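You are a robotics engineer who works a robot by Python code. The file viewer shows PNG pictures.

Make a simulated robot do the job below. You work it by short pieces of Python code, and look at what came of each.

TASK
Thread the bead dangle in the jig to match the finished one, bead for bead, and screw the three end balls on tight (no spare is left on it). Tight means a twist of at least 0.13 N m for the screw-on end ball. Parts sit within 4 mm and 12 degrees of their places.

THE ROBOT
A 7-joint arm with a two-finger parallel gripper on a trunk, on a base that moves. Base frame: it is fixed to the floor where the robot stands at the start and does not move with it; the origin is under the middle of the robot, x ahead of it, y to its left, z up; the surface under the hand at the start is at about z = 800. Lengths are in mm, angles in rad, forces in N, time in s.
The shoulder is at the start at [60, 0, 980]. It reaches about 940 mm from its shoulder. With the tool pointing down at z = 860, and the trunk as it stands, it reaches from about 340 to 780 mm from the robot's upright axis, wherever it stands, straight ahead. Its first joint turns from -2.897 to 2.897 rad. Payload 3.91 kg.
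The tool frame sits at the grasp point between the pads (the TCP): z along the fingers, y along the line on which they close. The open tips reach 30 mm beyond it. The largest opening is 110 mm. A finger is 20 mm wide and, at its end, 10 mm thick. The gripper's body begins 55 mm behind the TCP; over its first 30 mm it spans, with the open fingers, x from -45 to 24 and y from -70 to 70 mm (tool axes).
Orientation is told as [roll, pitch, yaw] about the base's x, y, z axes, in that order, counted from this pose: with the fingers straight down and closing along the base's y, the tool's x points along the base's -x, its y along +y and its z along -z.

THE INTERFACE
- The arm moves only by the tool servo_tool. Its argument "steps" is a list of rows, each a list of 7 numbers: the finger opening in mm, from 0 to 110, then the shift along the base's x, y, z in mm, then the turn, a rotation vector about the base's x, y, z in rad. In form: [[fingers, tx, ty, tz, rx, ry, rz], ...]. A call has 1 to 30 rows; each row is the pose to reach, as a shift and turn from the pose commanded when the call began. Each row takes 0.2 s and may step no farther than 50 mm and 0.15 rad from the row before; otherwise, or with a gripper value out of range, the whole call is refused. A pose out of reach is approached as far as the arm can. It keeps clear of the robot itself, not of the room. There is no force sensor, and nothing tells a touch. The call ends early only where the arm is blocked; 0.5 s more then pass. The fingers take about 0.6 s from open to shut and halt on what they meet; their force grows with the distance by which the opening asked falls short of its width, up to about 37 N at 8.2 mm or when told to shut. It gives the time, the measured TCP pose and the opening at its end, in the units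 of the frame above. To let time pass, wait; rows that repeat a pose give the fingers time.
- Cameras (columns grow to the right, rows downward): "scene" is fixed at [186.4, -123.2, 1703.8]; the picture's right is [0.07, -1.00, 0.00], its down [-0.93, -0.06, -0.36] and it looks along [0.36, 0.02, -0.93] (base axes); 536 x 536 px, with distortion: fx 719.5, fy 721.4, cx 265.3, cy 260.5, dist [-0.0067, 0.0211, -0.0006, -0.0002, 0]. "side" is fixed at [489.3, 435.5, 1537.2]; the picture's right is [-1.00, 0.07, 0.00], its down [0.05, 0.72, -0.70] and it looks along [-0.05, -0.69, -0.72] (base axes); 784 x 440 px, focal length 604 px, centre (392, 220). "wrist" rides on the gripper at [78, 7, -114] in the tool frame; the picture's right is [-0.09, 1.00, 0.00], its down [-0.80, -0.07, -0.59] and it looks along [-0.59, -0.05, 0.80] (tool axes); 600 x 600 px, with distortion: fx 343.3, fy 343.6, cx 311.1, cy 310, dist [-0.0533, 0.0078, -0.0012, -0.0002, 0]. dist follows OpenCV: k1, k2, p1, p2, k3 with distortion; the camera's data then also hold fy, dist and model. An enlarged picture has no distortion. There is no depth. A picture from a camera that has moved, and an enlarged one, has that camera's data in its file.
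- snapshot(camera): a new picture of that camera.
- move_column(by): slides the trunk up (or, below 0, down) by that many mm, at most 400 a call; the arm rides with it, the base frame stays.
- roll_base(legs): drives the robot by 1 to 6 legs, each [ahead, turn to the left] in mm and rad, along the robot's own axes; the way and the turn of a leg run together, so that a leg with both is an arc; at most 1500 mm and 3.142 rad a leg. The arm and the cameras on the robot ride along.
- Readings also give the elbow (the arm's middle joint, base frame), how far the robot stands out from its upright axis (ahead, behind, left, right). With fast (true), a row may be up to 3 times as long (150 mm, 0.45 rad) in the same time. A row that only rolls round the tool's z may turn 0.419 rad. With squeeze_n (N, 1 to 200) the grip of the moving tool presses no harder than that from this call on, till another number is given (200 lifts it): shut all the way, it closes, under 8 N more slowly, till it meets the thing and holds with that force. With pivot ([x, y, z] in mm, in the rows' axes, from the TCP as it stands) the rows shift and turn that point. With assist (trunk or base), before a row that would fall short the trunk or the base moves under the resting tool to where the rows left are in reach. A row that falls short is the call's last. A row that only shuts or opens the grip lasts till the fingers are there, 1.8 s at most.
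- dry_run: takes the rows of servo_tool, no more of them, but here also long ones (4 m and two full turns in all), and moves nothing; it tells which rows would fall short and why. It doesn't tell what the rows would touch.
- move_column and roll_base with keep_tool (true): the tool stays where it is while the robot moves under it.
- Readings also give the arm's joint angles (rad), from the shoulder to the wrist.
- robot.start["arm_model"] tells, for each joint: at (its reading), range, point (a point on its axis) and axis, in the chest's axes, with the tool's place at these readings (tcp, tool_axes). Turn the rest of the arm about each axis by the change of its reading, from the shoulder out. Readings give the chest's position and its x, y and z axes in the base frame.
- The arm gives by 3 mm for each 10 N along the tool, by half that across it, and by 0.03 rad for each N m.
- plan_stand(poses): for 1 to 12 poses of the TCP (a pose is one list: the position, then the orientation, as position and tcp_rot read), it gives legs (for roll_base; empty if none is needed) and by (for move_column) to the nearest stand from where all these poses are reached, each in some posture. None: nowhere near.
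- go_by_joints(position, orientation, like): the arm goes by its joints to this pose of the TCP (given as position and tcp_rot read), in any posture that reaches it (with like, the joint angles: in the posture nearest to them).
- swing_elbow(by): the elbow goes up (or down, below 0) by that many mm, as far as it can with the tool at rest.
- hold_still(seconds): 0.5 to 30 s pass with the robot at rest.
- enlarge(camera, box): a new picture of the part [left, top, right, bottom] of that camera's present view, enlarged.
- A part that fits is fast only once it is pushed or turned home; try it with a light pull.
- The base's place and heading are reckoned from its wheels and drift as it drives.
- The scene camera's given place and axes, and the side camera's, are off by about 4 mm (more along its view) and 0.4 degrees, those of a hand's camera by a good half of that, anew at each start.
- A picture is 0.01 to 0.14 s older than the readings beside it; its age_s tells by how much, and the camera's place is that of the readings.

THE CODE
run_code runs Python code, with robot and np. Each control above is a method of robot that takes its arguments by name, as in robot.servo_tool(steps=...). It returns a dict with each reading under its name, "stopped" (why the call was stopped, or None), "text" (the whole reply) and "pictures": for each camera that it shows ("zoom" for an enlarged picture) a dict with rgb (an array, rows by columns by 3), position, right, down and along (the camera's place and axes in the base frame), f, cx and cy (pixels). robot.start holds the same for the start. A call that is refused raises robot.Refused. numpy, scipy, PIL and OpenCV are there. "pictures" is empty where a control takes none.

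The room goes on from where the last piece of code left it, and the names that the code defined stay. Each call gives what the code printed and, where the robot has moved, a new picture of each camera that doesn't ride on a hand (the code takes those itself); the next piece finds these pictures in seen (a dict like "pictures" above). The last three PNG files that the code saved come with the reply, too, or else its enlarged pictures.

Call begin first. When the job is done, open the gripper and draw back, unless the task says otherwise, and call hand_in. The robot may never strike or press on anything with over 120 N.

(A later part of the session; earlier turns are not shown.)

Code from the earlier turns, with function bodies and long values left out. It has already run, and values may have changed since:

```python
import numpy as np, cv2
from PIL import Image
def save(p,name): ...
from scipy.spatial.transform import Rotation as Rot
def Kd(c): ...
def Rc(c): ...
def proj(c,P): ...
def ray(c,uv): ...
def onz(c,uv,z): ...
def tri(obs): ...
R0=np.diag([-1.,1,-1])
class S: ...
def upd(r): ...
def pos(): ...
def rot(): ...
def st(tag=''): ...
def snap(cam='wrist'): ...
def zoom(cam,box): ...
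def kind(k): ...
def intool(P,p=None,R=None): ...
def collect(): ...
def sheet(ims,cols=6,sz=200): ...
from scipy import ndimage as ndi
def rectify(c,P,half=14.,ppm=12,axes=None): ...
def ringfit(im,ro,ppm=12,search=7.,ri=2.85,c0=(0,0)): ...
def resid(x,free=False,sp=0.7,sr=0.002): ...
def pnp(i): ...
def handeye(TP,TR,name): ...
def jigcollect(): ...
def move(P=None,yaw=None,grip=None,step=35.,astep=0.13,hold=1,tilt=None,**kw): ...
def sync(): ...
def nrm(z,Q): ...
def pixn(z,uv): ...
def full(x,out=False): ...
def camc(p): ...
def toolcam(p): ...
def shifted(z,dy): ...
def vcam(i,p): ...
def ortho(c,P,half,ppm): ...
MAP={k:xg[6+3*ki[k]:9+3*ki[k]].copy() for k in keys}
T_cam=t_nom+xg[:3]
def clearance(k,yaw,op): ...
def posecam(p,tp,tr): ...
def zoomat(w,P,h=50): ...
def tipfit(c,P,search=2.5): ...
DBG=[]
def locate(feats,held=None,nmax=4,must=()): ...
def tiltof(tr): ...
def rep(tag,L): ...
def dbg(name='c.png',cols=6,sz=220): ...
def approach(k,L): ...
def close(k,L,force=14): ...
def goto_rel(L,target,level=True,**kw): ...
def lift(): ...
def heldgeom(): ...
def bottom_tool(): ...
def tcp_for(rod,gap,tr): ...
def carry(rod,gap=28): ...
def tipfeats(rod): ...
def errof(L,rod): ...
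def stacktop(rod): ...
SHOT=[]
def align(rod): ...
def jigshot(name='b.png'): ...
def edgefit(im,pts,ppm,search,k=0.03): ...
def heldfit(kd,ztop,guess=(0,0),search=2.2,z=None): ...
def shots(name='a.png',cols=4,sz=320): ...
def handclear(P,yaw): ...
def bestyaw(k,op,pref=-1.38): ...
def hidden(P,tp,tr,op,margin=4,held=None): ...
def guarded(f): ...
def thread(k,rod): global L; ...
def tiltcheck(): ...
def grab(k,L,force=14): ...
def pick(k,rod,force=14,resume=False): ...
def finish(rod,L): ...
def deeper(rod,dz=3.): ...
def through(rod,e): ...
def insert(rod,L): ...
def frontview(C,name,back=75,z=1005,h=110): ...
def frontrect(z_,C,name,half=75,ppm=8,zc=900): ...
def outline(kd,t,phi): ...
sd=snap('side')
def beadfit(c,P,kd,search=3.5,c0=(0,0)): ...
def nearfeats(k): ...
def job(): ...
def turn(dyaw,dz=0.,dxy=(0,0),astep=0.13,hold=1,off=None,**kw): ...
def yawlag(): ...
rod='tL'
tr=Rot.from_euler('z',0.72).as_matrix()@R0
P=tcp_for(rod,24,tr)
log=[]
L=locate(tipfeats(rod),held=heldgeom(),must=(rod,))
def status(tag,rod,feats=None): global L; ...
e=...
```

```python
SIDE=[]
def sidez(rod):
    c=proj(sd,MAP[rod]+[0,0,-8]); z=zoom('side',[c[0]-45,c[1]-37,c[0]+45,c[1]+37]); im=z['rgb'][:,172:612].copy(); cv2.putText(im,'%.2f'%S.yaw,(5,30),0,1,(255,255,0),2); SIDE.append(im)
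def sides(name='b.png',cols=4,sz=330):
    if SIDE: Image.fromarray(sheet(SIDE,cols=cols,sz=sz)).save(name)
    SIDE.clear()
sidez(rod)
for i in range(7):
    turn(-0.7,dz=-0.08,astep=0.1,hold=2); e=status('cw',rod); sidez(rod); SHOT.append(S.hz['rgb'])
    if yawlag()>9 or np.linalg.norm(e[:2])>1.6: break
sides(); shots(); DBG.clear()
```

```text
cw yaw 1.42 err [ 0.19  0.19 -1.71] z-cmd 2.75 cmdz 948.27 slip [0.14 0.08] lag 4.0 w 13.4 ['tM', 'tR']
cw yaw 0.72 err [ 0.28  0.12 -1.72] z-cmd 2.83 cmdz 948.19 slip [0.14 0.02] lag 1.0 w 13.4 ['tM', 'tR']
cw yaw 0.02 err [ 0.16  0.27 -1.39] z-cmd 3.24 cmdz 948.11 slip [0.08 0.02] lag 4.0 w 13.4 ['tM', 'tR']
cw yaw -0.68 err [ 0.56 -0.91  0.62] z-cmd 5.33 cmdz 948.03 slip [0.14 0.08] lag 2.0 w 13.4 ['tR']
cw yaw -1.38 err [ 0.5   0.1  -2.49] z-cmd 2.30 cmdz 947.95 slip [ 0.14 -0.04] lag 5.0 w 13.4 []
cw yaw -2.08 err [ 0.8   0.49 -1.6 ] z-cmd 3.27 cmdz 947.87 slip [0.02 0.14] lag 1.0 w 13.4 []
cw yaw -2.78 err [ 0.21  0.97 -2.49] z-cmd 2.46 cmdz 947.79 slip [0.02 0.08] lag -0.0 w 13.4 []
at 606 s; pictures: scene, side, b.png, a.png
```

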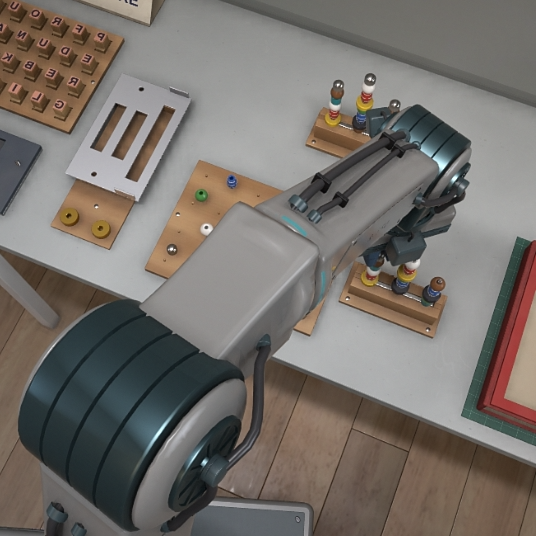

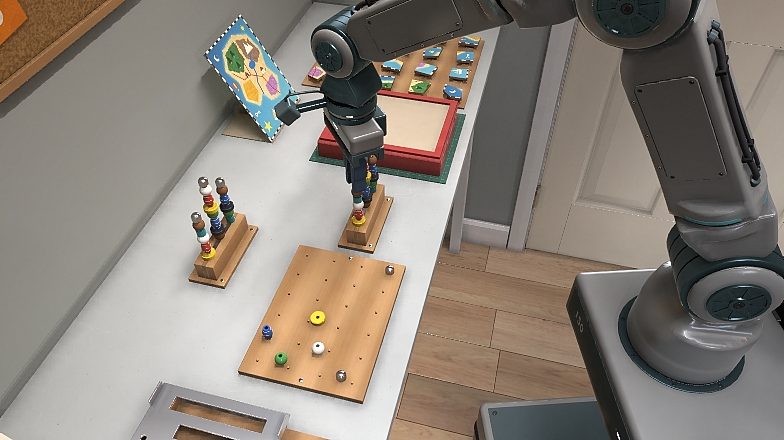

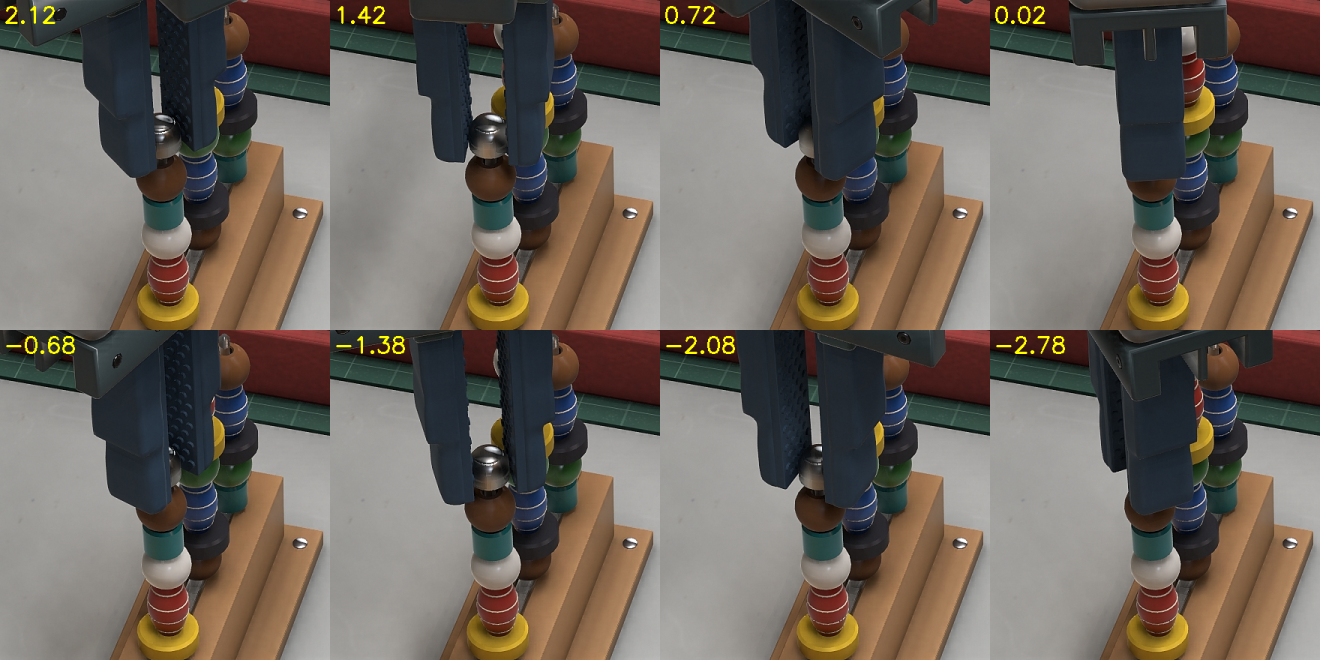

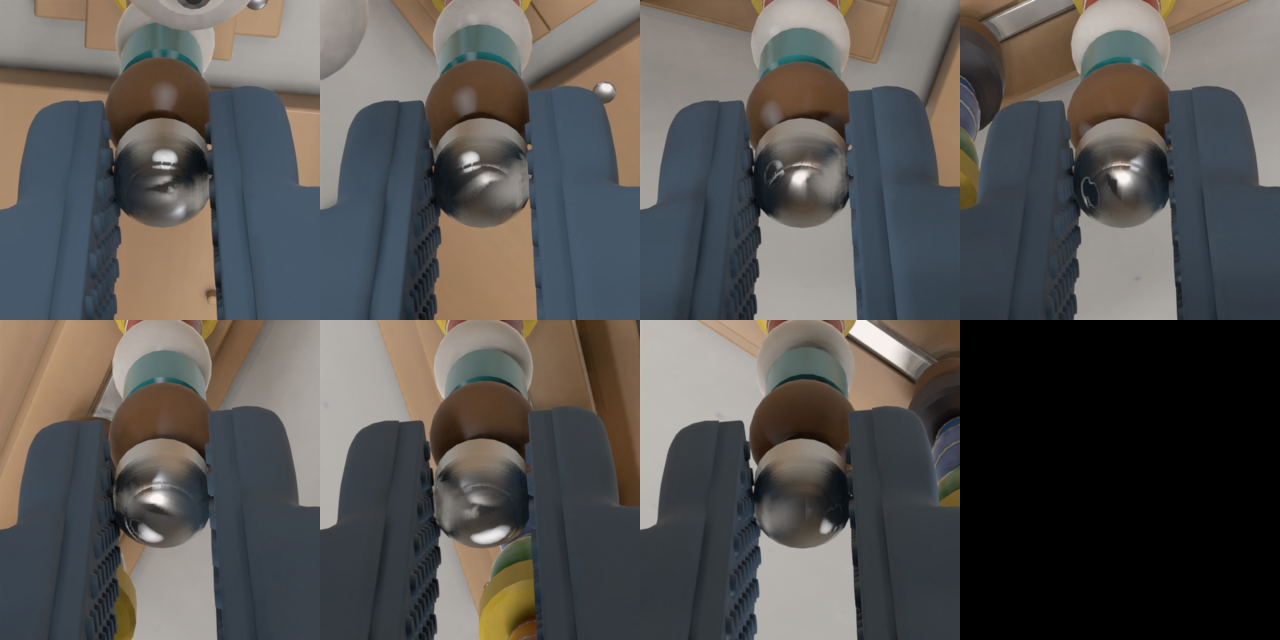

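```python
def ballside(rod,show=True,z=None):
    "ball position from the side camera: lateral offset and height (assuming it stands on the rod's axis)"
    P=MAP[rod]+[0,0,11.]; c=proj(sd,P+[0,0,-8])
    if z is None: z=zoom('side',[round(c[0])-65,round(c[1])-37,round(c[0])+65,round(c[1])+37])
    d=z['position']-P; t=np.hypot(d[0],d[1])/d[2]; phi=np.arctan2(d[1],d[0]); pts=[]
    for r_,dz,a0,a1 in [(4.7,1.7,2.2,4.08),(7,4.8,1.57,1.9),(7,4.8,4.38,4.71),(7,11.9,-1.4,1.4)]:
        for th in np.linspace(a0,a1,int(abs(a1-a0)*14)+2): pts.append((dz*t+r_*np.cos(th),r_*np.sin(th),np.cos(th),np.sin(th)))
    for dz in np.linspace(5,11.5,8): pts+=[(dz*t,7,0,1),(dz*t,-7,0,-1)]
    pts=np.array(pts); a=np.array([np.cos(phi),np.sin(phi),0]); b=np.cross([0,0,1],a)
    im=rectify(z,P,half=26,ppm=12,axes=(a,b)); x,y,s=edgefit(im,pts,12,4.5,k=0.05)
    if show: DBG.append(np.rot90(im[150:470,200:520],-1))
    return round(11-x/t,2),round(y,2),round(s,2)
def rewind(rod,yaw1=2.12):
    off=S.held['top'][:2].copy()
    move(grip=20,hold=3); S.held=None
    ow=Rot.from_euler('z',S.yaw).as_matrix()@R0@np.r_[off,0]
    move(S.cp+ow+[0,0,1.5],hold=0)
    turn(1.42-S.yaw,off=np.zeros(2),hold=2); hs=ballside(rod)
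    turn(yaw1-S.yaw,off=np.zeros(2),hold=2)
    return hs
print(rewind(rod))
L=locate(tipfeats(rod)[1:]); rep('open',L); print(L['p']-MAP[rod])
Q,s=heldfit('ball',17.8); print(Q,s, 'ball rel. tip',L['p']+L['R']@Q-MAP[rod])
save(S.hz,'a.png'); dbg(cols=4,sz=330)
```

```text
(np.float64(13.21), np.float64(-1.8), np.float64(0.97))
open p [ 495.08 -236.84  949.98] p-cmd [ 0.21 -0.3   0.69] tilt mrad [-5.15 -3.99] used ['tM', 'tR'] maxres 0.09
[ 0.58 -0.3  28.75]
[-0.52  0.08 17.8 ] 0.9997245278717941 ball rel. tip [ 0.17  0.2  10.96]
at 618 s; pictures: scene, side, a.png, c.png
```

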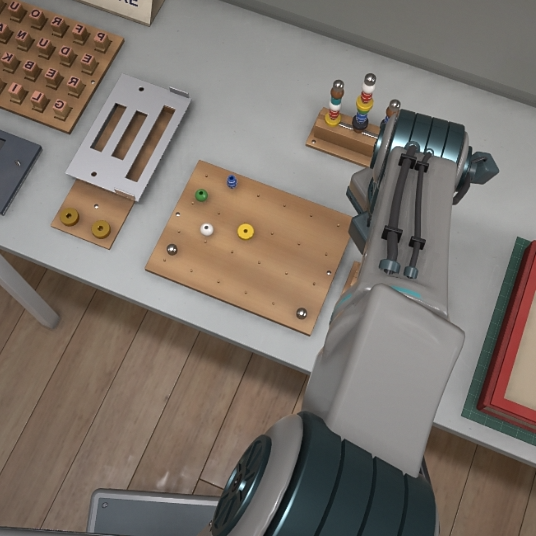

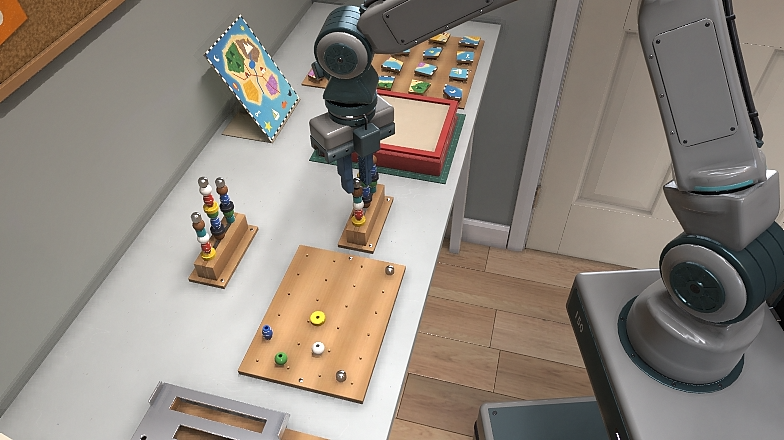

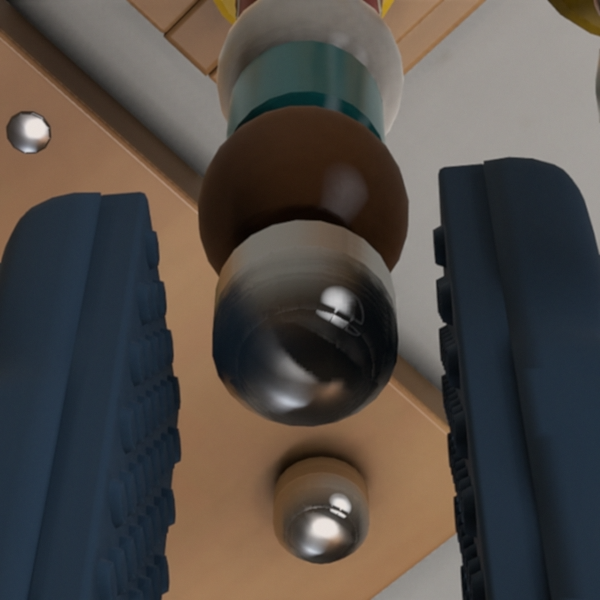

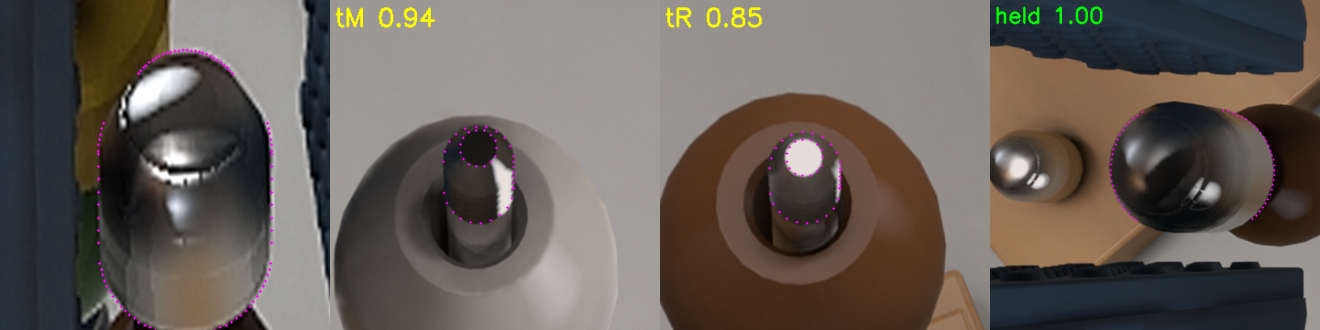

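```python
def ballheight(L,rod):
    "height of the ball's top above the rod tip, where the sight line meets the rod's axis"
    Q,s=heldfit('ball',(L['p'][2]-MAP[rod][2]-10.3)); Pw=L['p']+L['R']@Q; C=L['p']+L['R']@T_cam; v=Pw-C
    t=np.dot(MAP[rod][:2]-C[:2],v[:2])/np.dot(v[:2],v[:2]); X=C+t*v
    return X[2]-MAP[rod][2],X
def regrip(rod,force=20,feats=None):
    global L
    feats=feats or tipfeats(rod)[1:]
    for i in range(3):
        L=locate(feats); hb,X=ballheight(L,rod); tgt=np.r_[X[:2],X[2]+17.8]; e=tgt-L['p']
        if np.abs(e[:2]).max()<0.45 and abs(e[2])<0.9: break
        if i<2: move(S.cp+0.8*e,hold=2)
    assert np.abs(e).max()<1.3,e
    move(grip=0,hold=4,squeeze_n=force)
    Q0=(X-L['p'])@L['R']; Q,s=heldfit('ball',Q0[2],Q0[:2]); S.held=dict(k='ball',kd='ball',top=Q,R=L['R'])
    print('regrip: ball top %.2f above tip'%hb,'in tool',Q0,Q,'w',S.last['gripper_width']); return hb
def stroke(rod,push=1.2,n=7,maxlag=8.5):
    move(S.cp+[0,0,-push],hold=1); lags=[]
    for i in range(n):
        turn(-0.7,dz=-0.09,astep=0.12,hold=2); lags.append(round(yawlag(),1))
        if lags[-1]>maxlag: break
    print('lags',lags,'w',S.last['gripper_width']); return lags
regrip(rod); stroke(rod); print(rewind(rod)); L=locate(tipfeats(rod)[1:]); print(ballheight(L,rod))
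save(S.hz,'a.png'); dbg(cols=6,sz=220)
```

```text
regrip: ball top 11.13 above tip in tool [-0.45 -0.17 17.9 ] [-0.31 -0.33 17.9 ] w 13.0
lags [1.0, -3.0, -3.0, -3.0, -1.0, 3.0, -4.0] w 13.0
(np.float64(12.51), np.float64(-1.44), np.float64(0.95))
(np.float64(10.803768825830616), array([ 494.56, -236.52,  932.03]))
at 644 s; pictures: scene, side, a.png, c.png
```

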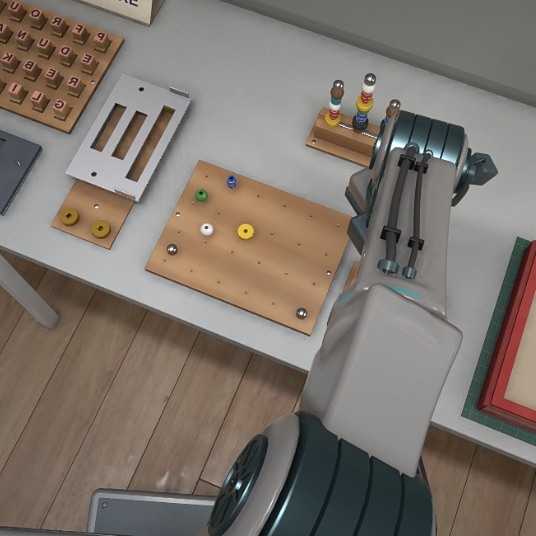

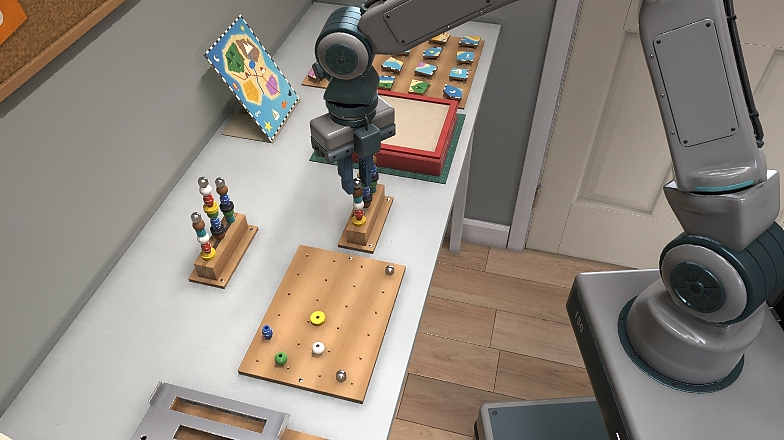

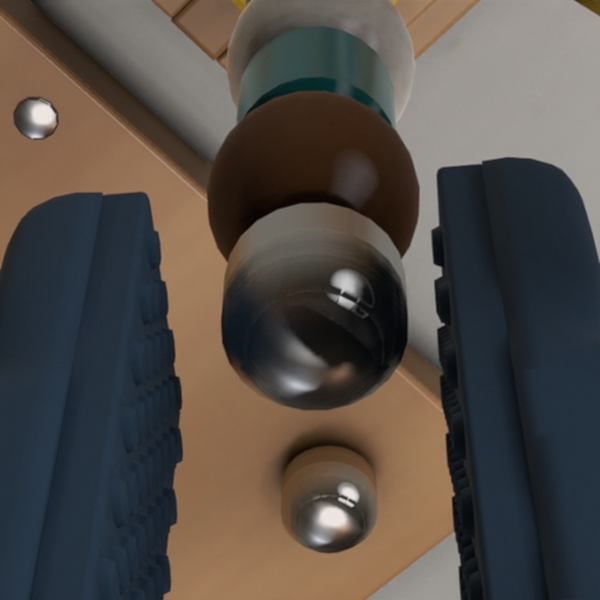

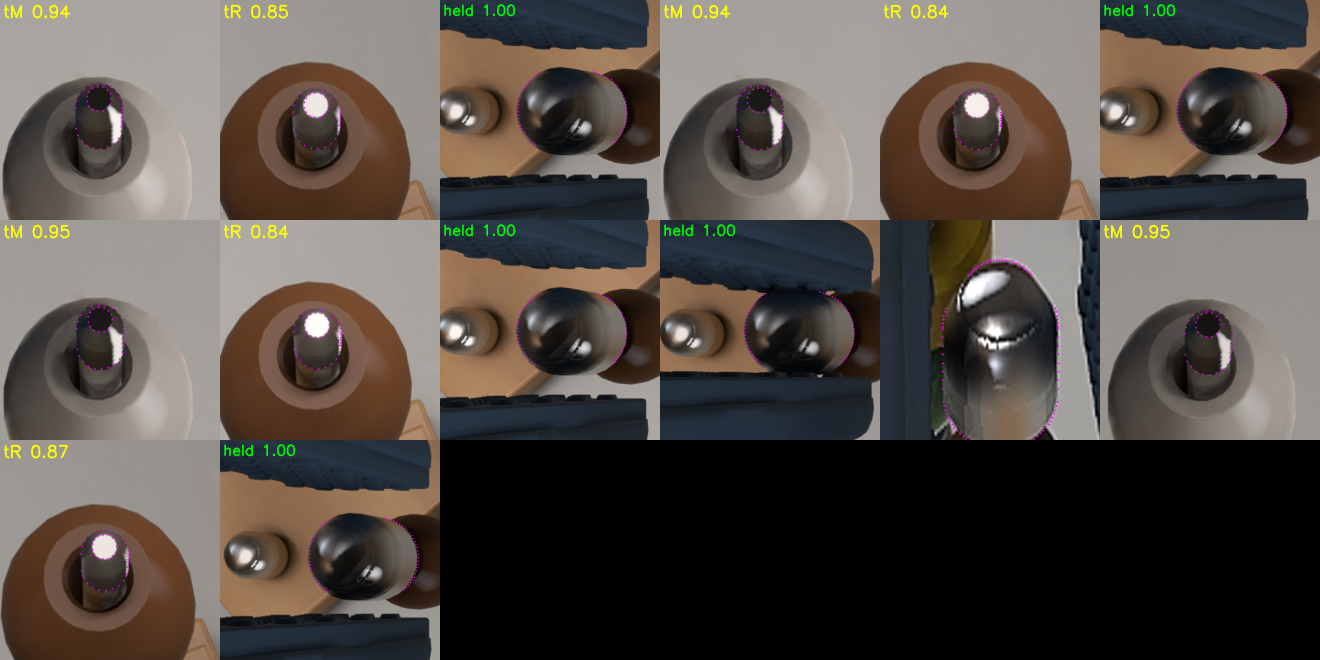

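```python
for i in range(2):
    regrip(rod); lags=stroke(rod)
    if lags[-1]>8.5: break
    print(rewind(rod))
if S.held is None:
    L=locate(tipfeats(rod)[1:]); print(ballheight(L,rod))
st(); save(S.hz,'a.png'); sidez(rod); sides(cols=1,sz=440); DBG.clear()
```

```text
regrip: ball top 11.02 above tip in tool [ 0.08  0.18 18.27] [-0.08 -0.22 18.27] w 12.8
lags [-4.0, -3.0, -2.0, -0.0, -4.0, -6.0, -3.0] w 12.7
(np.float64(11.92), np.float64(-1.5), np.float64(0.97))
regrip: ball top 10.13 above tip in tool [-0.2   0.01 17.11] [ 0.18 -0.09 17.11] w 13.4
lags [-3.0, -2.0, -0.0, -0.0, 0.0, -4.0, -3.0] w 13.4
(np.float64(11.49), np.float64(-1.68), np.float64(0.96))
(np.float64(9.650232942373918), array([ 494.65, -236.47,  930.88]))
 t 696.3 pos [494.0, -235.9, 949.3] rot [0.003, -0.006, 2.12] w 20.1 stop None cmd [ 495.04 -236.14  948.82] j [0.983, 0.469, 0.635, 1.752, -0.314, 1.03, -2.354]
at 696 s; pictures: scene, side, a.png, b.png
```

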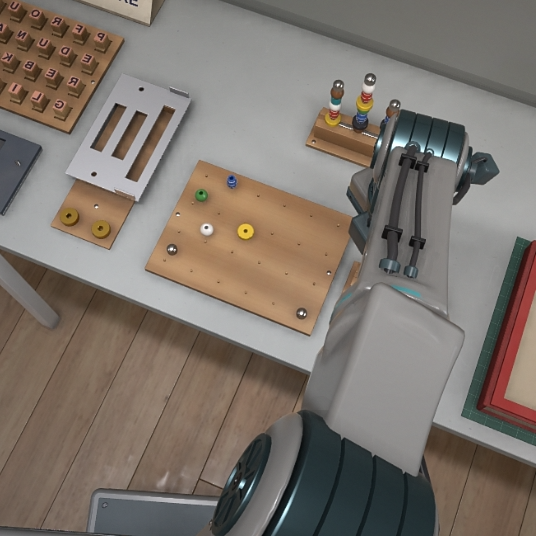

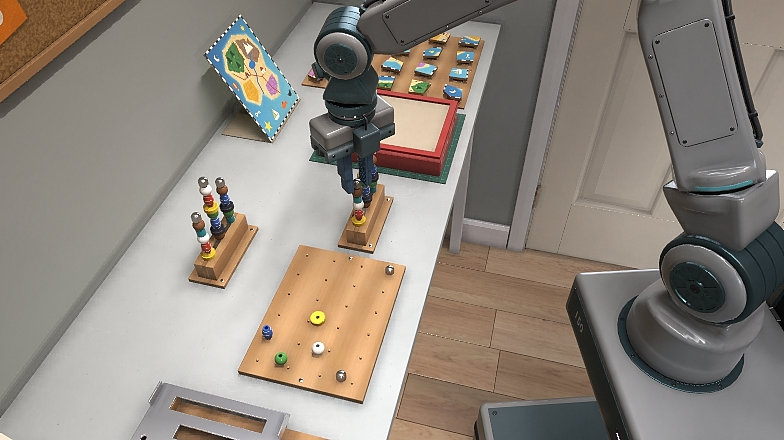

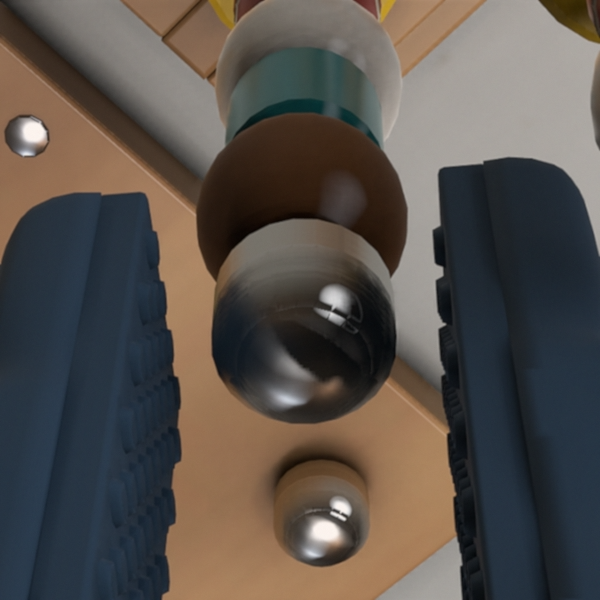

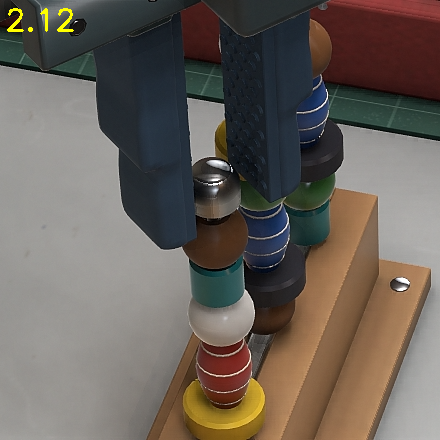

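```python
def fine(rod,push=1.0,step=0.35,n=14,maxlag=8.5,dz=-0.035):
    move(S.cp+[0,0,-push],hold=1); out=[]
    for i in range(n):
        turn(-step,dz=dz,astep=0.09,hold=2); out.append((round(S.yaw,2),round(yawlag(),1),S.last['gripper_width']))
        if i%2: SHOT.append(zoom('wrist',[260,212,360,312])['rgb'][150:480,140:470])
        if out[-1][1]>maxlag: break
    print(out); return out
regrip(rod); out=fine(rod); st(); shots(); sidez(rod); sides(cols=1,sz=440); DBG.clear()
```

```text
regrip: ball top 9.95 above tip in tool [ 0.36  0.3  17.97] [ 0.44 -0.16 17.97] w 13.1
[(1.77, -2.0, 13.1), (1.42, 0.0, 13.1), (1.07, 0.0, 13.1), (0.72, -3.0, 13.1), (0.37, -2.0, 13.1), (0.02, 0.0, 13.1), (-0.33, 0.0, 13.1), (-0.68, -1.0, 13.1), (-1.03, 0.0, 13.1), (-1.38, -2.0, 13.1), (-1.73, 0.0, 13.1), (-2.08, 1.0, 13.1), (-2.43, -3.0, 13.1), (-2.78, -1.0, 13.1)]
 t 717.3 pos [494.1, -236.5, 948.6] rot [-0.009, 0.0, -2.781] w 13.1 stop None cmd [ 494.72 -236.12  946.98] j [0.195, 0.424, -0.393, 1.756, 0.194, 1.005, 2.121]
at 717 s; pictures: scene, side, a.png, b.png
```

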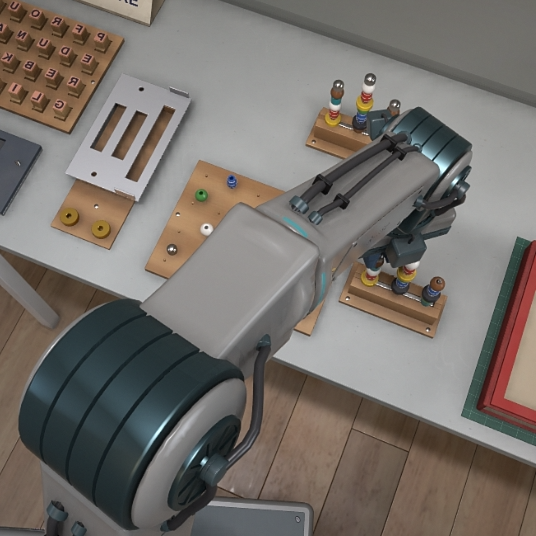

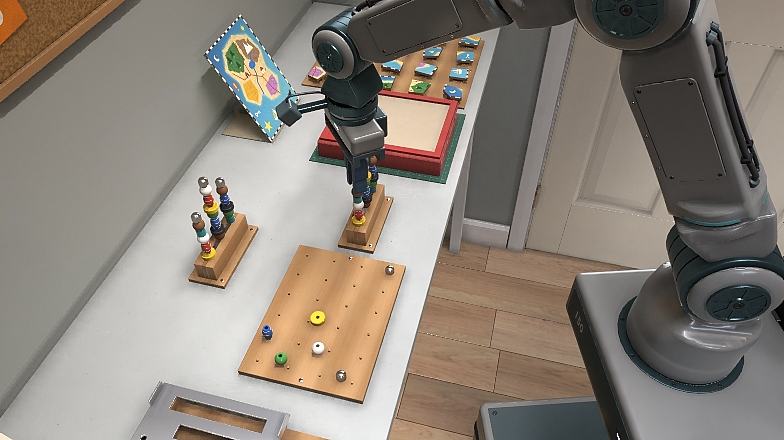

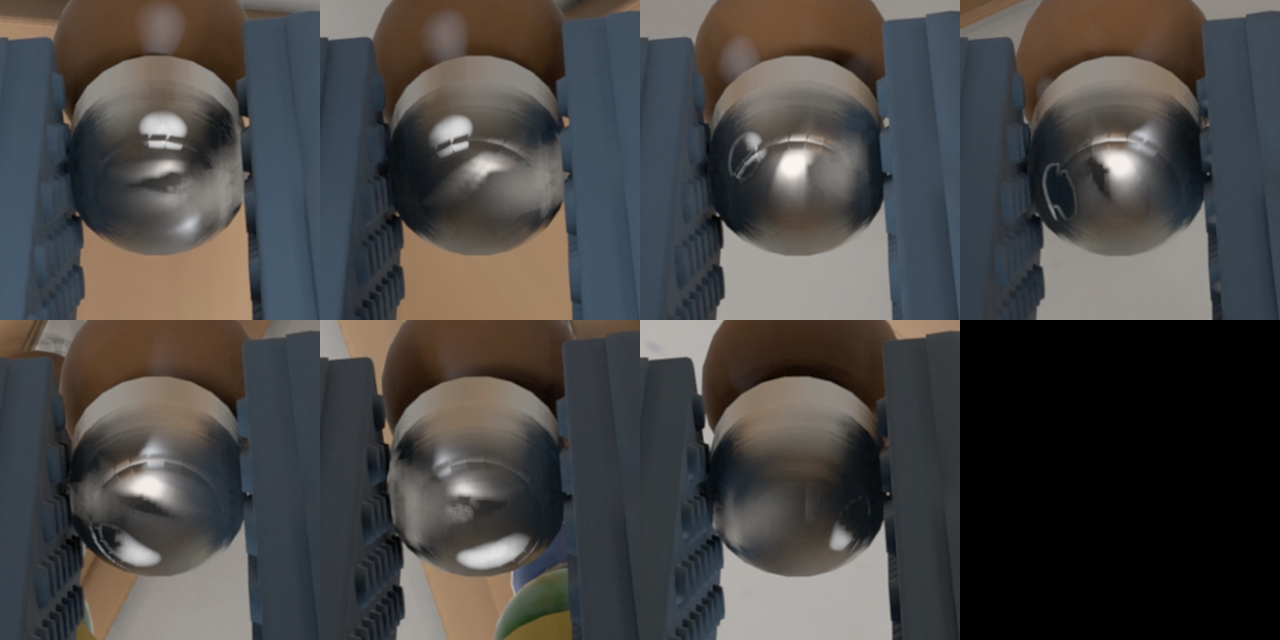

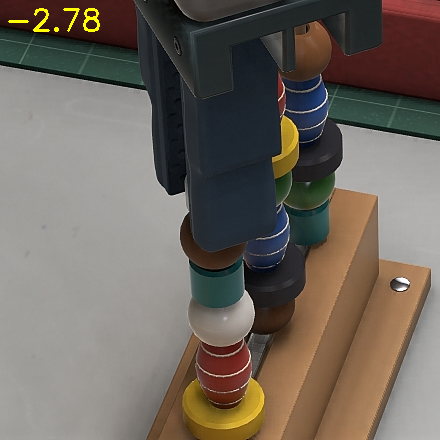

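```python
def facet(z=None,top=None,N=None,plot=False):
    top=S.held['top'] if top is None else top
    if z is None: z=toolcam(zoom('wrist',[260,212,360,312]))
    P=top+[0,0,11.9]; th=np.linspace(-0.85,0.85,120); rr=np.arange(6.0,8.2,0.02)
    Q=P+np.stack([rr[None]*np.cos(th)[:,None],rr[None]*np.sin(th)[:,None],np.zeros((len(th),len(rr)))],-1)
    uv=proj(z,Q.reshape(-1,3)); g=z['rgb'].astype(np.float32)[...,1:].mean(2)
    v=ndi.map_coordinates(g,[uv[:,1],uv[:,0]],order=3).reshape(len(th),len(rr)); d=np.abs(ndi.gaussian_filter1d(v,3,axis=1,order=1))
    r=[]
    for row in d:
        i=row.argmax(); sl=slice(max(i-8,0),i+9); w_=np.maximum(row[sl]-0.4*row[i],0); r.append((w_*rr[sl]).sum()/w_.sum())
    r=np.array(r); out={}
    for n in ([N] if N else [12,16,18,20,24,28,32]):
        A=np.c_[np.ones_like(th),th,th**2,th**3,np.cos(n*th),np.sin(n*th)]; c=np.linalg.lstsq(A,r,rcond=None)[0]
        out[n]=(round(float(np.hypot(c[4],c[5])),3),round(float(np.degrees(np.arctan2(c[5],c[4])/n)),1),round(float((r-A@c).std()),3))
    return out[N] if N else out
print(facet())
print(rewind(rod)); regrip(rod); print(facet())
```

```text
{12: (0.003, -9.7, 0.017), 16: (0.001, 9.5, 0.017), 18: (0.005, 4.7, 0.017), 20: (0.003, -2.6, 0.017), 24: (0.021, -3.4, 0.009), 28: (0.005, 3.1, 0.017), 32: (0.004, -2.7, 0.017)}
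(np.float64(11.0), np.float64(-1.74), np.float64(0.96))
regrip: ball top 9.24 above tip in tool [ 0.48 -0.28 18.31] [ 0.44 -0.14 18.31] w 13.2
{12: (0.005, 8.1, 0.018), 16: (0.001, -10.2, 0.018), 18: (0.006, -0.8, 0.018), 20: (0.001, -7.8, 0.018), 24: (0.023, -7.4, 0.009), 28: (0.003, 0.6, 0.018), 32: (0.002, 4.6, 0.018)}
at 731 s; pictures: scene, side, 1784_zoom.png, 1786_zoom.png, 1787_zoom.png
```

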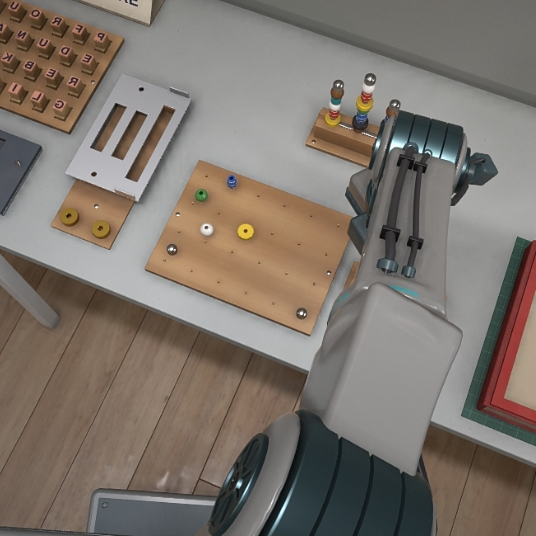

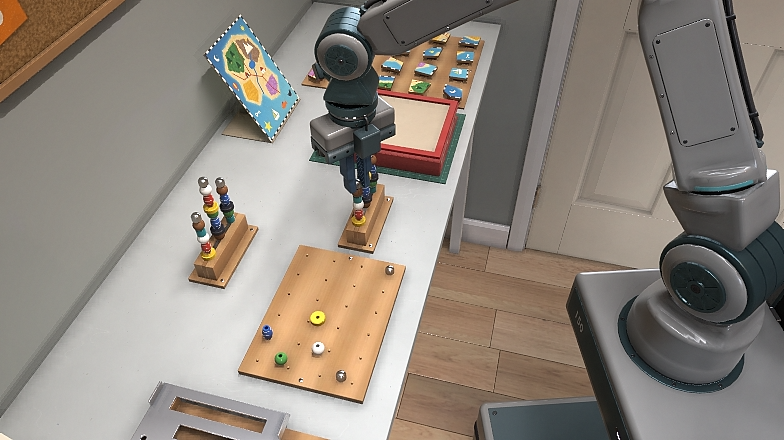

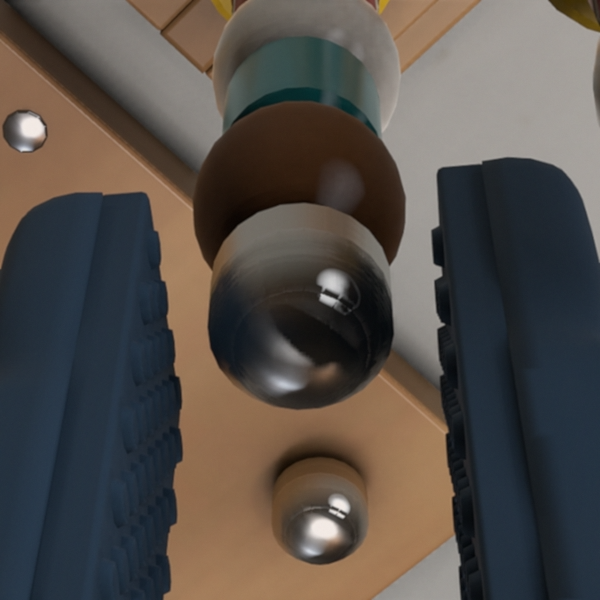

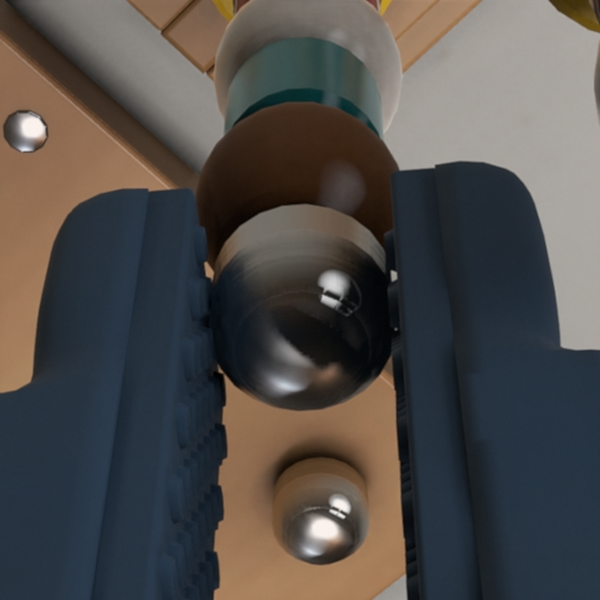

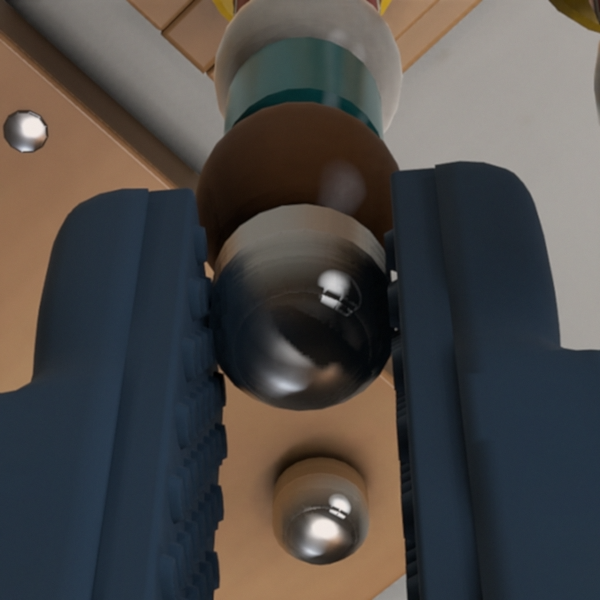

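```python
def wrap15(a): return (a+7.5)%15-7.5
def fine(rod,push=1.0,step=0.35,n=14,maxlag=8.5,dz=-0.035,stop=True):
    if push: move(S.cp+[0,0,-push],hold=1)
    f0=facet(N=24)[1]; out=[]
    for i in range(n):
        if S.yaw-step<S.ymin: break
        turn(-step,dz=dz,astep=0.09,hold=2); a,f,_=facet(N=24)
        out.append((round(S.yaw,2),round(yawlag(),1),round(wrap15(f-f0),1),a,S.last['gripper_width']))
        if stop and (out[-1][1]>maxlag or (abs(out[-1][2])>2.0 and a>0.01)): print(*out,sep='\n'); return True
    print(*out,sep='\n'); return False
S.ymin=-2.85
seated=fine(rod); print(seated); save(zoom('wrist',[260,212,360,312]),'a.png'); sidez(rod); sides(cols=1,sz=440); DBG.clear()
```

```text
(1.77, 3.0, -0.2, 0.024, 13.2)
(1.42, 1.0, -3.4, 0.021, 13.3)
True
at 735 s; pictures: scene, side, a.png, b.png
```

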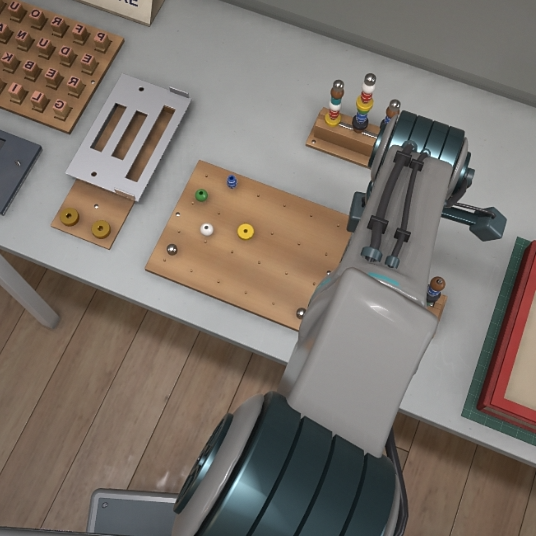

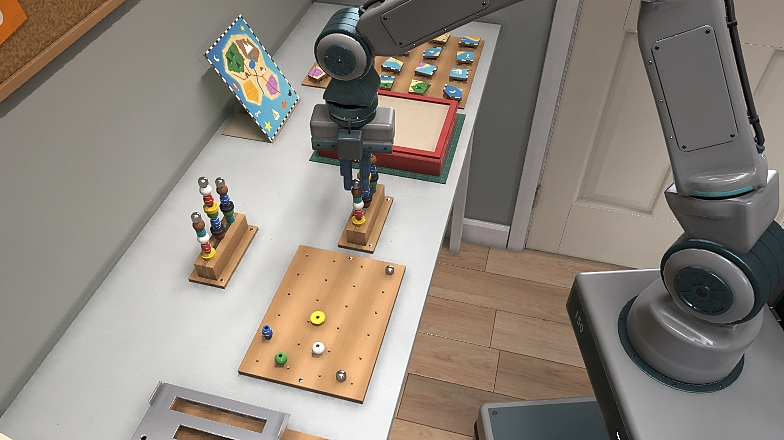

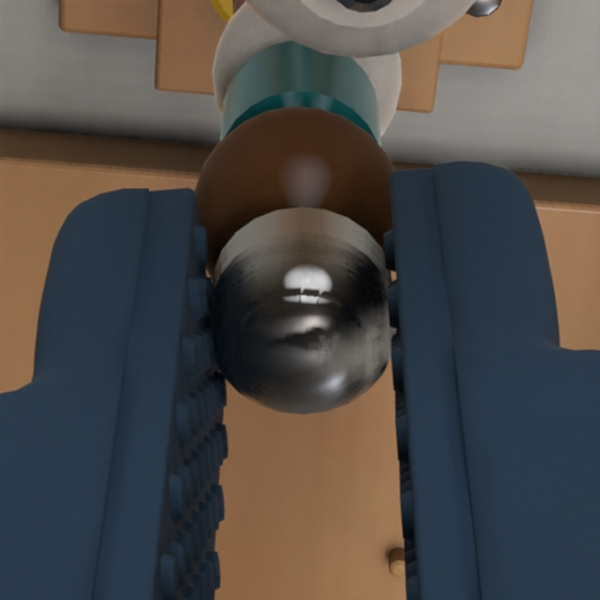

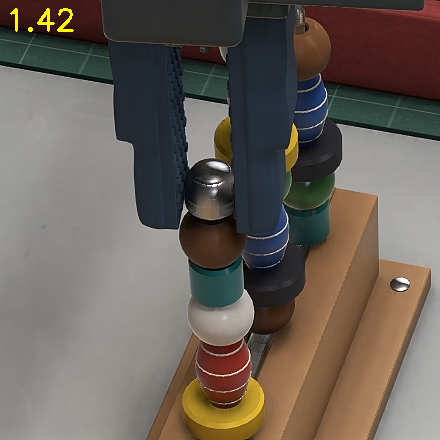

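```python
def probe(n,step=0.06,tag=''):
    f=facet(N=24)[1]; rows=[]
    for i in range(n):
        turn(-step,astep=0.03,hold=2); a,f1,_=facet(N=24); rows.append((yawlag(),wrap15(f1-f),a,S.last['gripper_width'],S.last['joint angles'][6])); f=f1
    rows=np.array(rows); print(tag,'lag',rows[:,0],'mean %.1f'%rows[:,0].mean(),'\n  slip deg',rows[:,1],'of %.1f'%np.degrees(step),'w',rows[-1,3])
    return rows
def recheck():
    h=S.held; Q,s=heldfit('ball',h['top'][2],h['top'][:2]); print('ball in tool',Q,round(s,2)); return Q
recheck()
r20=probe(8,tag='20N'); recheck()
move(grip=0,hold=3,squeeze_n=30)
r30=probe(8,tag='30N'); recheck(); st()
save(S.hz,'a.png'); sidez(rod); sides(cols=1,sz=440); DBG.clear()
```

```text
ball in tool [ 0.22 -0.3  18.31] 1.0
20N lag [4. 4. 3. 7. 5. 3. 2. 5.] mean 4.1 
  slip deg [-3.6  3.2 -0.7 -3.8 -3.  -1.1  5.9  3.5] of 3.4 w 13.2
ball in tool [-0.74 -0.18 18.31] 1.0
30N lag [8. 8. 8. 6. 7. 2. 2. 4.] mean 5.6 
  slip deg [-4.3 -3.6  3.1  2.7  0.5 -0.5 -6.8  2.4] of 3.4 w 12.9
ball in tool [-0.68 -0.18 18.31] 1.0
 t 750.1 pos [495.1, -235.6, 947.6] rot [0.002, -0.006, 0.464] w 12.9 stop None cmd [ 494.9  -236.38  946.92] j [0.702, 0.41, 0.258, 1.763, -0.117, 0.983, -0.862]
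at 750 s; pictures: scene, side, a.png, b.png
```

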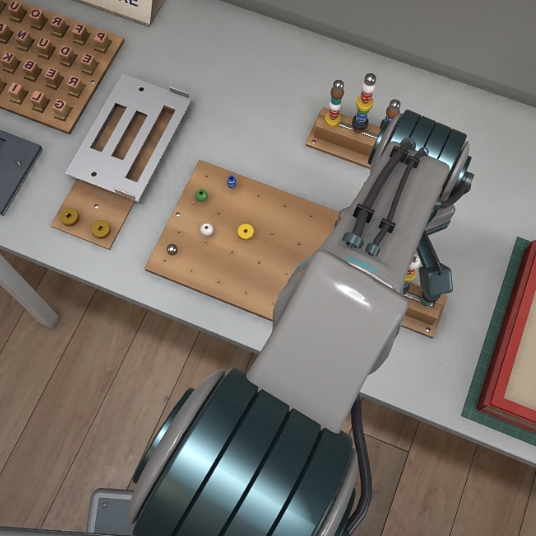

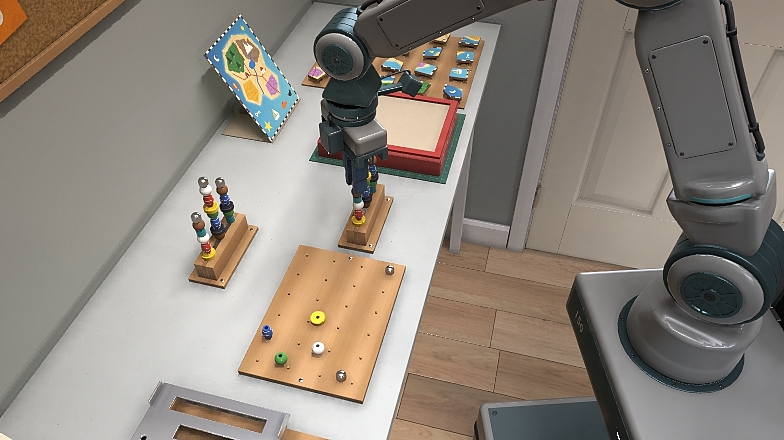

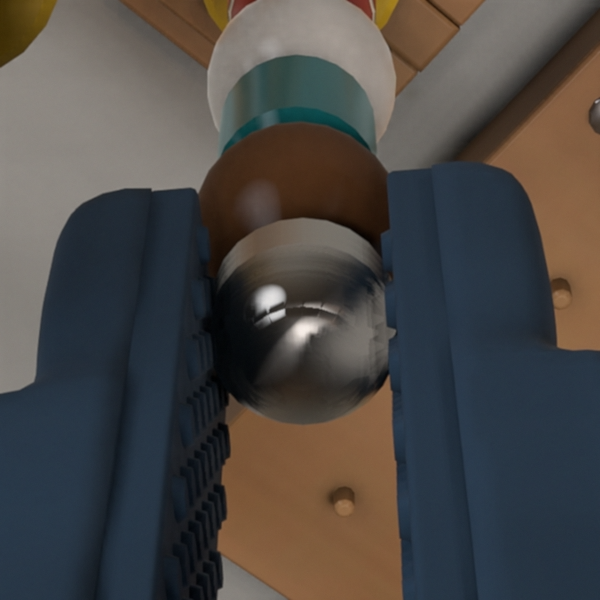

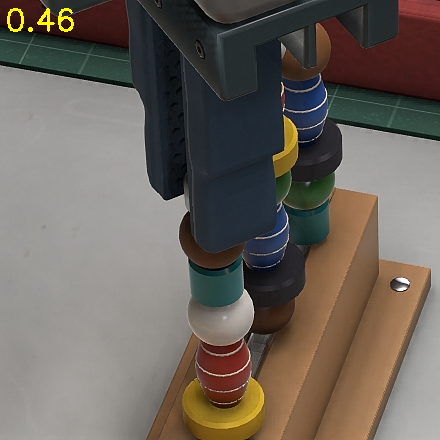

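```python
def facet2():
    z=toolcam(zoom('wrist',[260,212,360,312])); S.hz=z
    Q,s=heldfit('ball',S.ft[2],S.ft[:2],z=z); DBG.pop(); S.ft=Q
    return facet(z,Q,24)
def probe(n,step=0.06,tag='',off=None):
    f=facet2()[1]; rows=[]
    for i in range(n):
        turn(-step,astep=0.03,hold=2,off=off); a,f1,_=facet2(); rows.append((yawlag(),wrap15(f1-f),a,S.last['gripper_width'],S.ft[0])); f=f1
    rows=np.array(rows); print(tag,'lag',rows[:,0],'mean %.1f'%rows[:,0].mean(),'\n  slip deg',rows[:,1],'sum %.1f of %.1f'%(rows[:,1].sum(),n*np.degrees(step)),'amp',(rows[:,2]*100).round(1),'w',rows[-1,3],'x',rows[:,4])
    return rows
S.ft=recheck(); S.held['top'][:2]=[0,-0.15]
move(grip=0,hold=3,squeeze_n=200)
y0=S.yaw; r37=probe(10,tag='37N')
move(grip=20,hold=3); S.held=None; print('after release lag %.1f'%yawlag())
turn(y0+0.2-S.yaw,off=np.zeros(2),hold=1); turn(-0.2,off=np.zeros(2),hold=2)
r0=probe(10,tag='open',off=np.zeros(2))
turn(1.42-S.yaw,off=np.zeros(2),hold=2); print(ballside(rod))
sidez(rod); sides(cols=1,sz=440); DBG.clear(); save(S.hz,'a.png')
```

```text
ball in tool [-0.68 -0.18 18.31] 1.0
37N lag [ 3.  2.  6. 10.  6.  4. 10.  6.  8.  2.] mean 5.7 
  slip deg [-2.5 -4.6 -3.3 -4.1 -0.3 -4.6 -2.9 -3.6 -2.7 -3.8] sum -32.4 of 34.4 amp [2.4 2.2 2.3 2.3 2.3 2.4 2.1 2.4 2.4 2.4] w 13.1 x [-0.46 -0.74 -1.02 -1.   -0.8  -0.9  -1.24 -1.16 -1.2  -1.36]
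after release lag 2.0
open lag [1. 4. 1. 2. 0. 2. 2. 0. 1. 2.] mean 1.5 
  slip deg [-3.4 -3.7 -2.8 -5.  -2.9 -3.2 -4.1 -3.6 -3.2 -3.4] sum -35.3 of 34.4 amp [2.4 2.5 2.3 2.5 2.5 2.4 2.3 2.2 2.4 2.2] w 19.9 x [-0.66 -0.88 -1.88 -1.26 -1.12 -1.22 -0.6  -0.82 -1.94 -1.98]
(np.float64(11.0), np.float64(-1.74), np.float64(0.96))
at 776 s; pictures: scene, side, b.png, a.png
```

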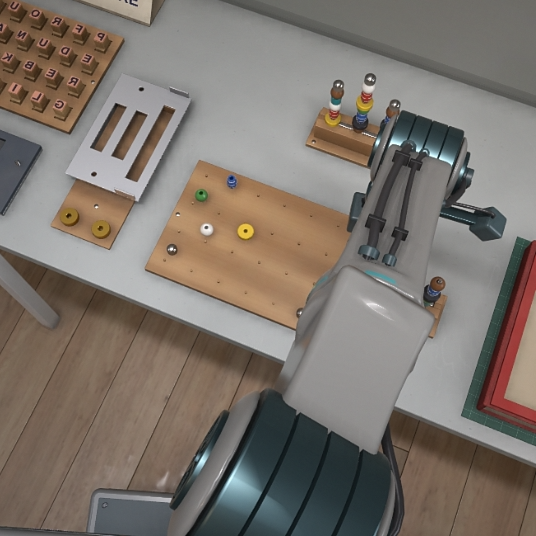

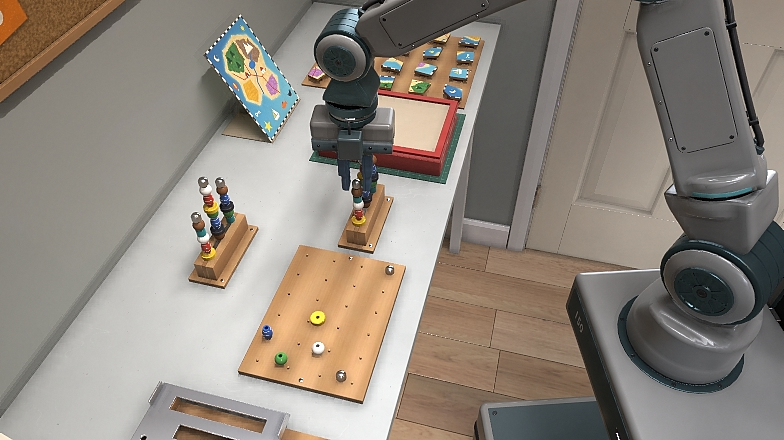

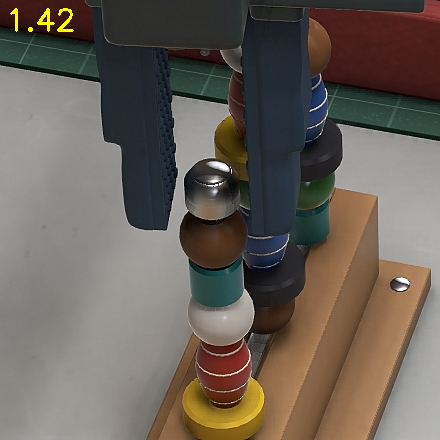

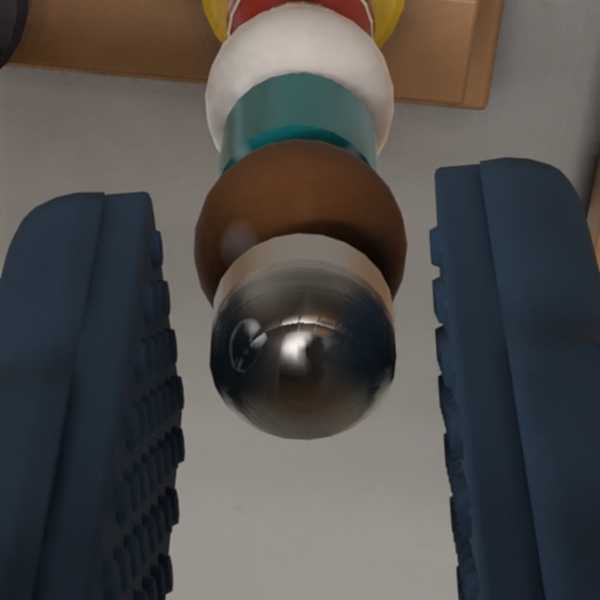

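```python
def relyaw(wa,wb):
    "true turn of the hand about the vertical between two wrist pictures (mrad), from the table's features"
    ga=cv2.cvtColor(wa['rgb'],cv2.COLOR_RGB2GRAY); gb=cv2.cvtColor(wb['rgb'],cv2.COLOR_RGB2GRAY)
    m=np.zeros((600,600),np.uint8); m[15:325,15:585]=255; m[215:,200:420]=0
    p=cv2.goodFeaturesToTrack(ga,250,0.01,7,mask=m)
    q,ok,_=cv2.calcOpticalFlowPyrLK(ga,gb,p,None,winSize=(17,17),maxLevel=3,criteria=(3,50,1e-3))
    p=p[ok[:,0]==1,0]; q=q[ok[:,0]==1,0]; c=camc(wa)
    A=np.array([onz(c,u,808) for u in p])[:,:2]; B=np.array([onz(c,u,808) for u in q])[:,:2]
    keep=np.array([(not (abs(a[0]-482)<70 and abs(a[1]+272)<130)) and a[0]+0.35*a[1]>365 for a in A])
    A,B=A[keep],B[keep]; c0=A.mean(0); w_=np.ones(len(A))
    for _ in range(6):
        M=np.zeros((2*len(A),3)); M[0::2,0]=1; M[1::2,1]=1; M[0::2,2]=-(A-c0)[:,1]; M[1::2,2]=(A-c0)[:,0]; y=(B-A).ravel(); W=np.repeat(w_,2)
        x=np.linalg.lstsq(M*W[:,None],y*W,rcond=None)[0]; r=np.linalg.norm((y-M@x).reshape(-1,2),axis=1); w_=1/np.sqrt(1+(r/0.08)**2)
    return -x[2]*1000,len(A)
def ramp(n,step=0.003,tag=''):
    wa=snap(); y0=S.yaw; out=[]; rd=[]
    for i in range(n):
        turn(-step,off=np.zeros(2),hold=1); t,nn=relyaw(wa,snap()); out.append(t-(S.yaw-y0)*1000); rd.append(yawlag())
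    print(tag,'vision lag',np.round(out,1),nn,'\n   read lag',np.round(rd)); return np.array(out)
turn(0.75-S.yaw,off=np.zeros(2),hold=2); move(S.cp+[0,0,1.0],hold=2)
turn(-0.03,off=np.zeros(2),astep=0.01,hold=2)
a0=ramp(8,tag='open')
regrip(rod,force=200); print('lag',yawlag())
a1=ramp(16,tag='37N')
wa=snap(); move(grip=20,hold=3); S.held=None; print('spring-back on release',relyaw(wa,snap()),yawlag()); DBG.clear(); save(wa,'a.png')
```

```text
open vision lag [ 3.5 -3.   0.7 -4.2 -2.7  0.7  6.9 -1.3] 19 
   read lag [ 6.  0.  3. -4. -1.  2. -3.  0.]
regrip: ball top 9.58 above tip in tool [-0.53  0.34 17.3 ] [-0.57 -0.06 17.3 ] w 13.3
lag 0.0
37N vision lag [ 2.4  5.4  0.7  3.7  6.5  4.2  7.2  6.6  8.3  8.3  7.4 74.1  7.1 12.1  8.3 11.7] 18 
   read lag [2. 5. 1. 4. 7. 5. 8. 6. 9. 8. 7. 2. 6. 6. 4. 7.]
spring-back on release (np.float64(-8.5654406285989), 20) -1.9999999999997797
at 798 s; pictures: scene, side, a.png
```

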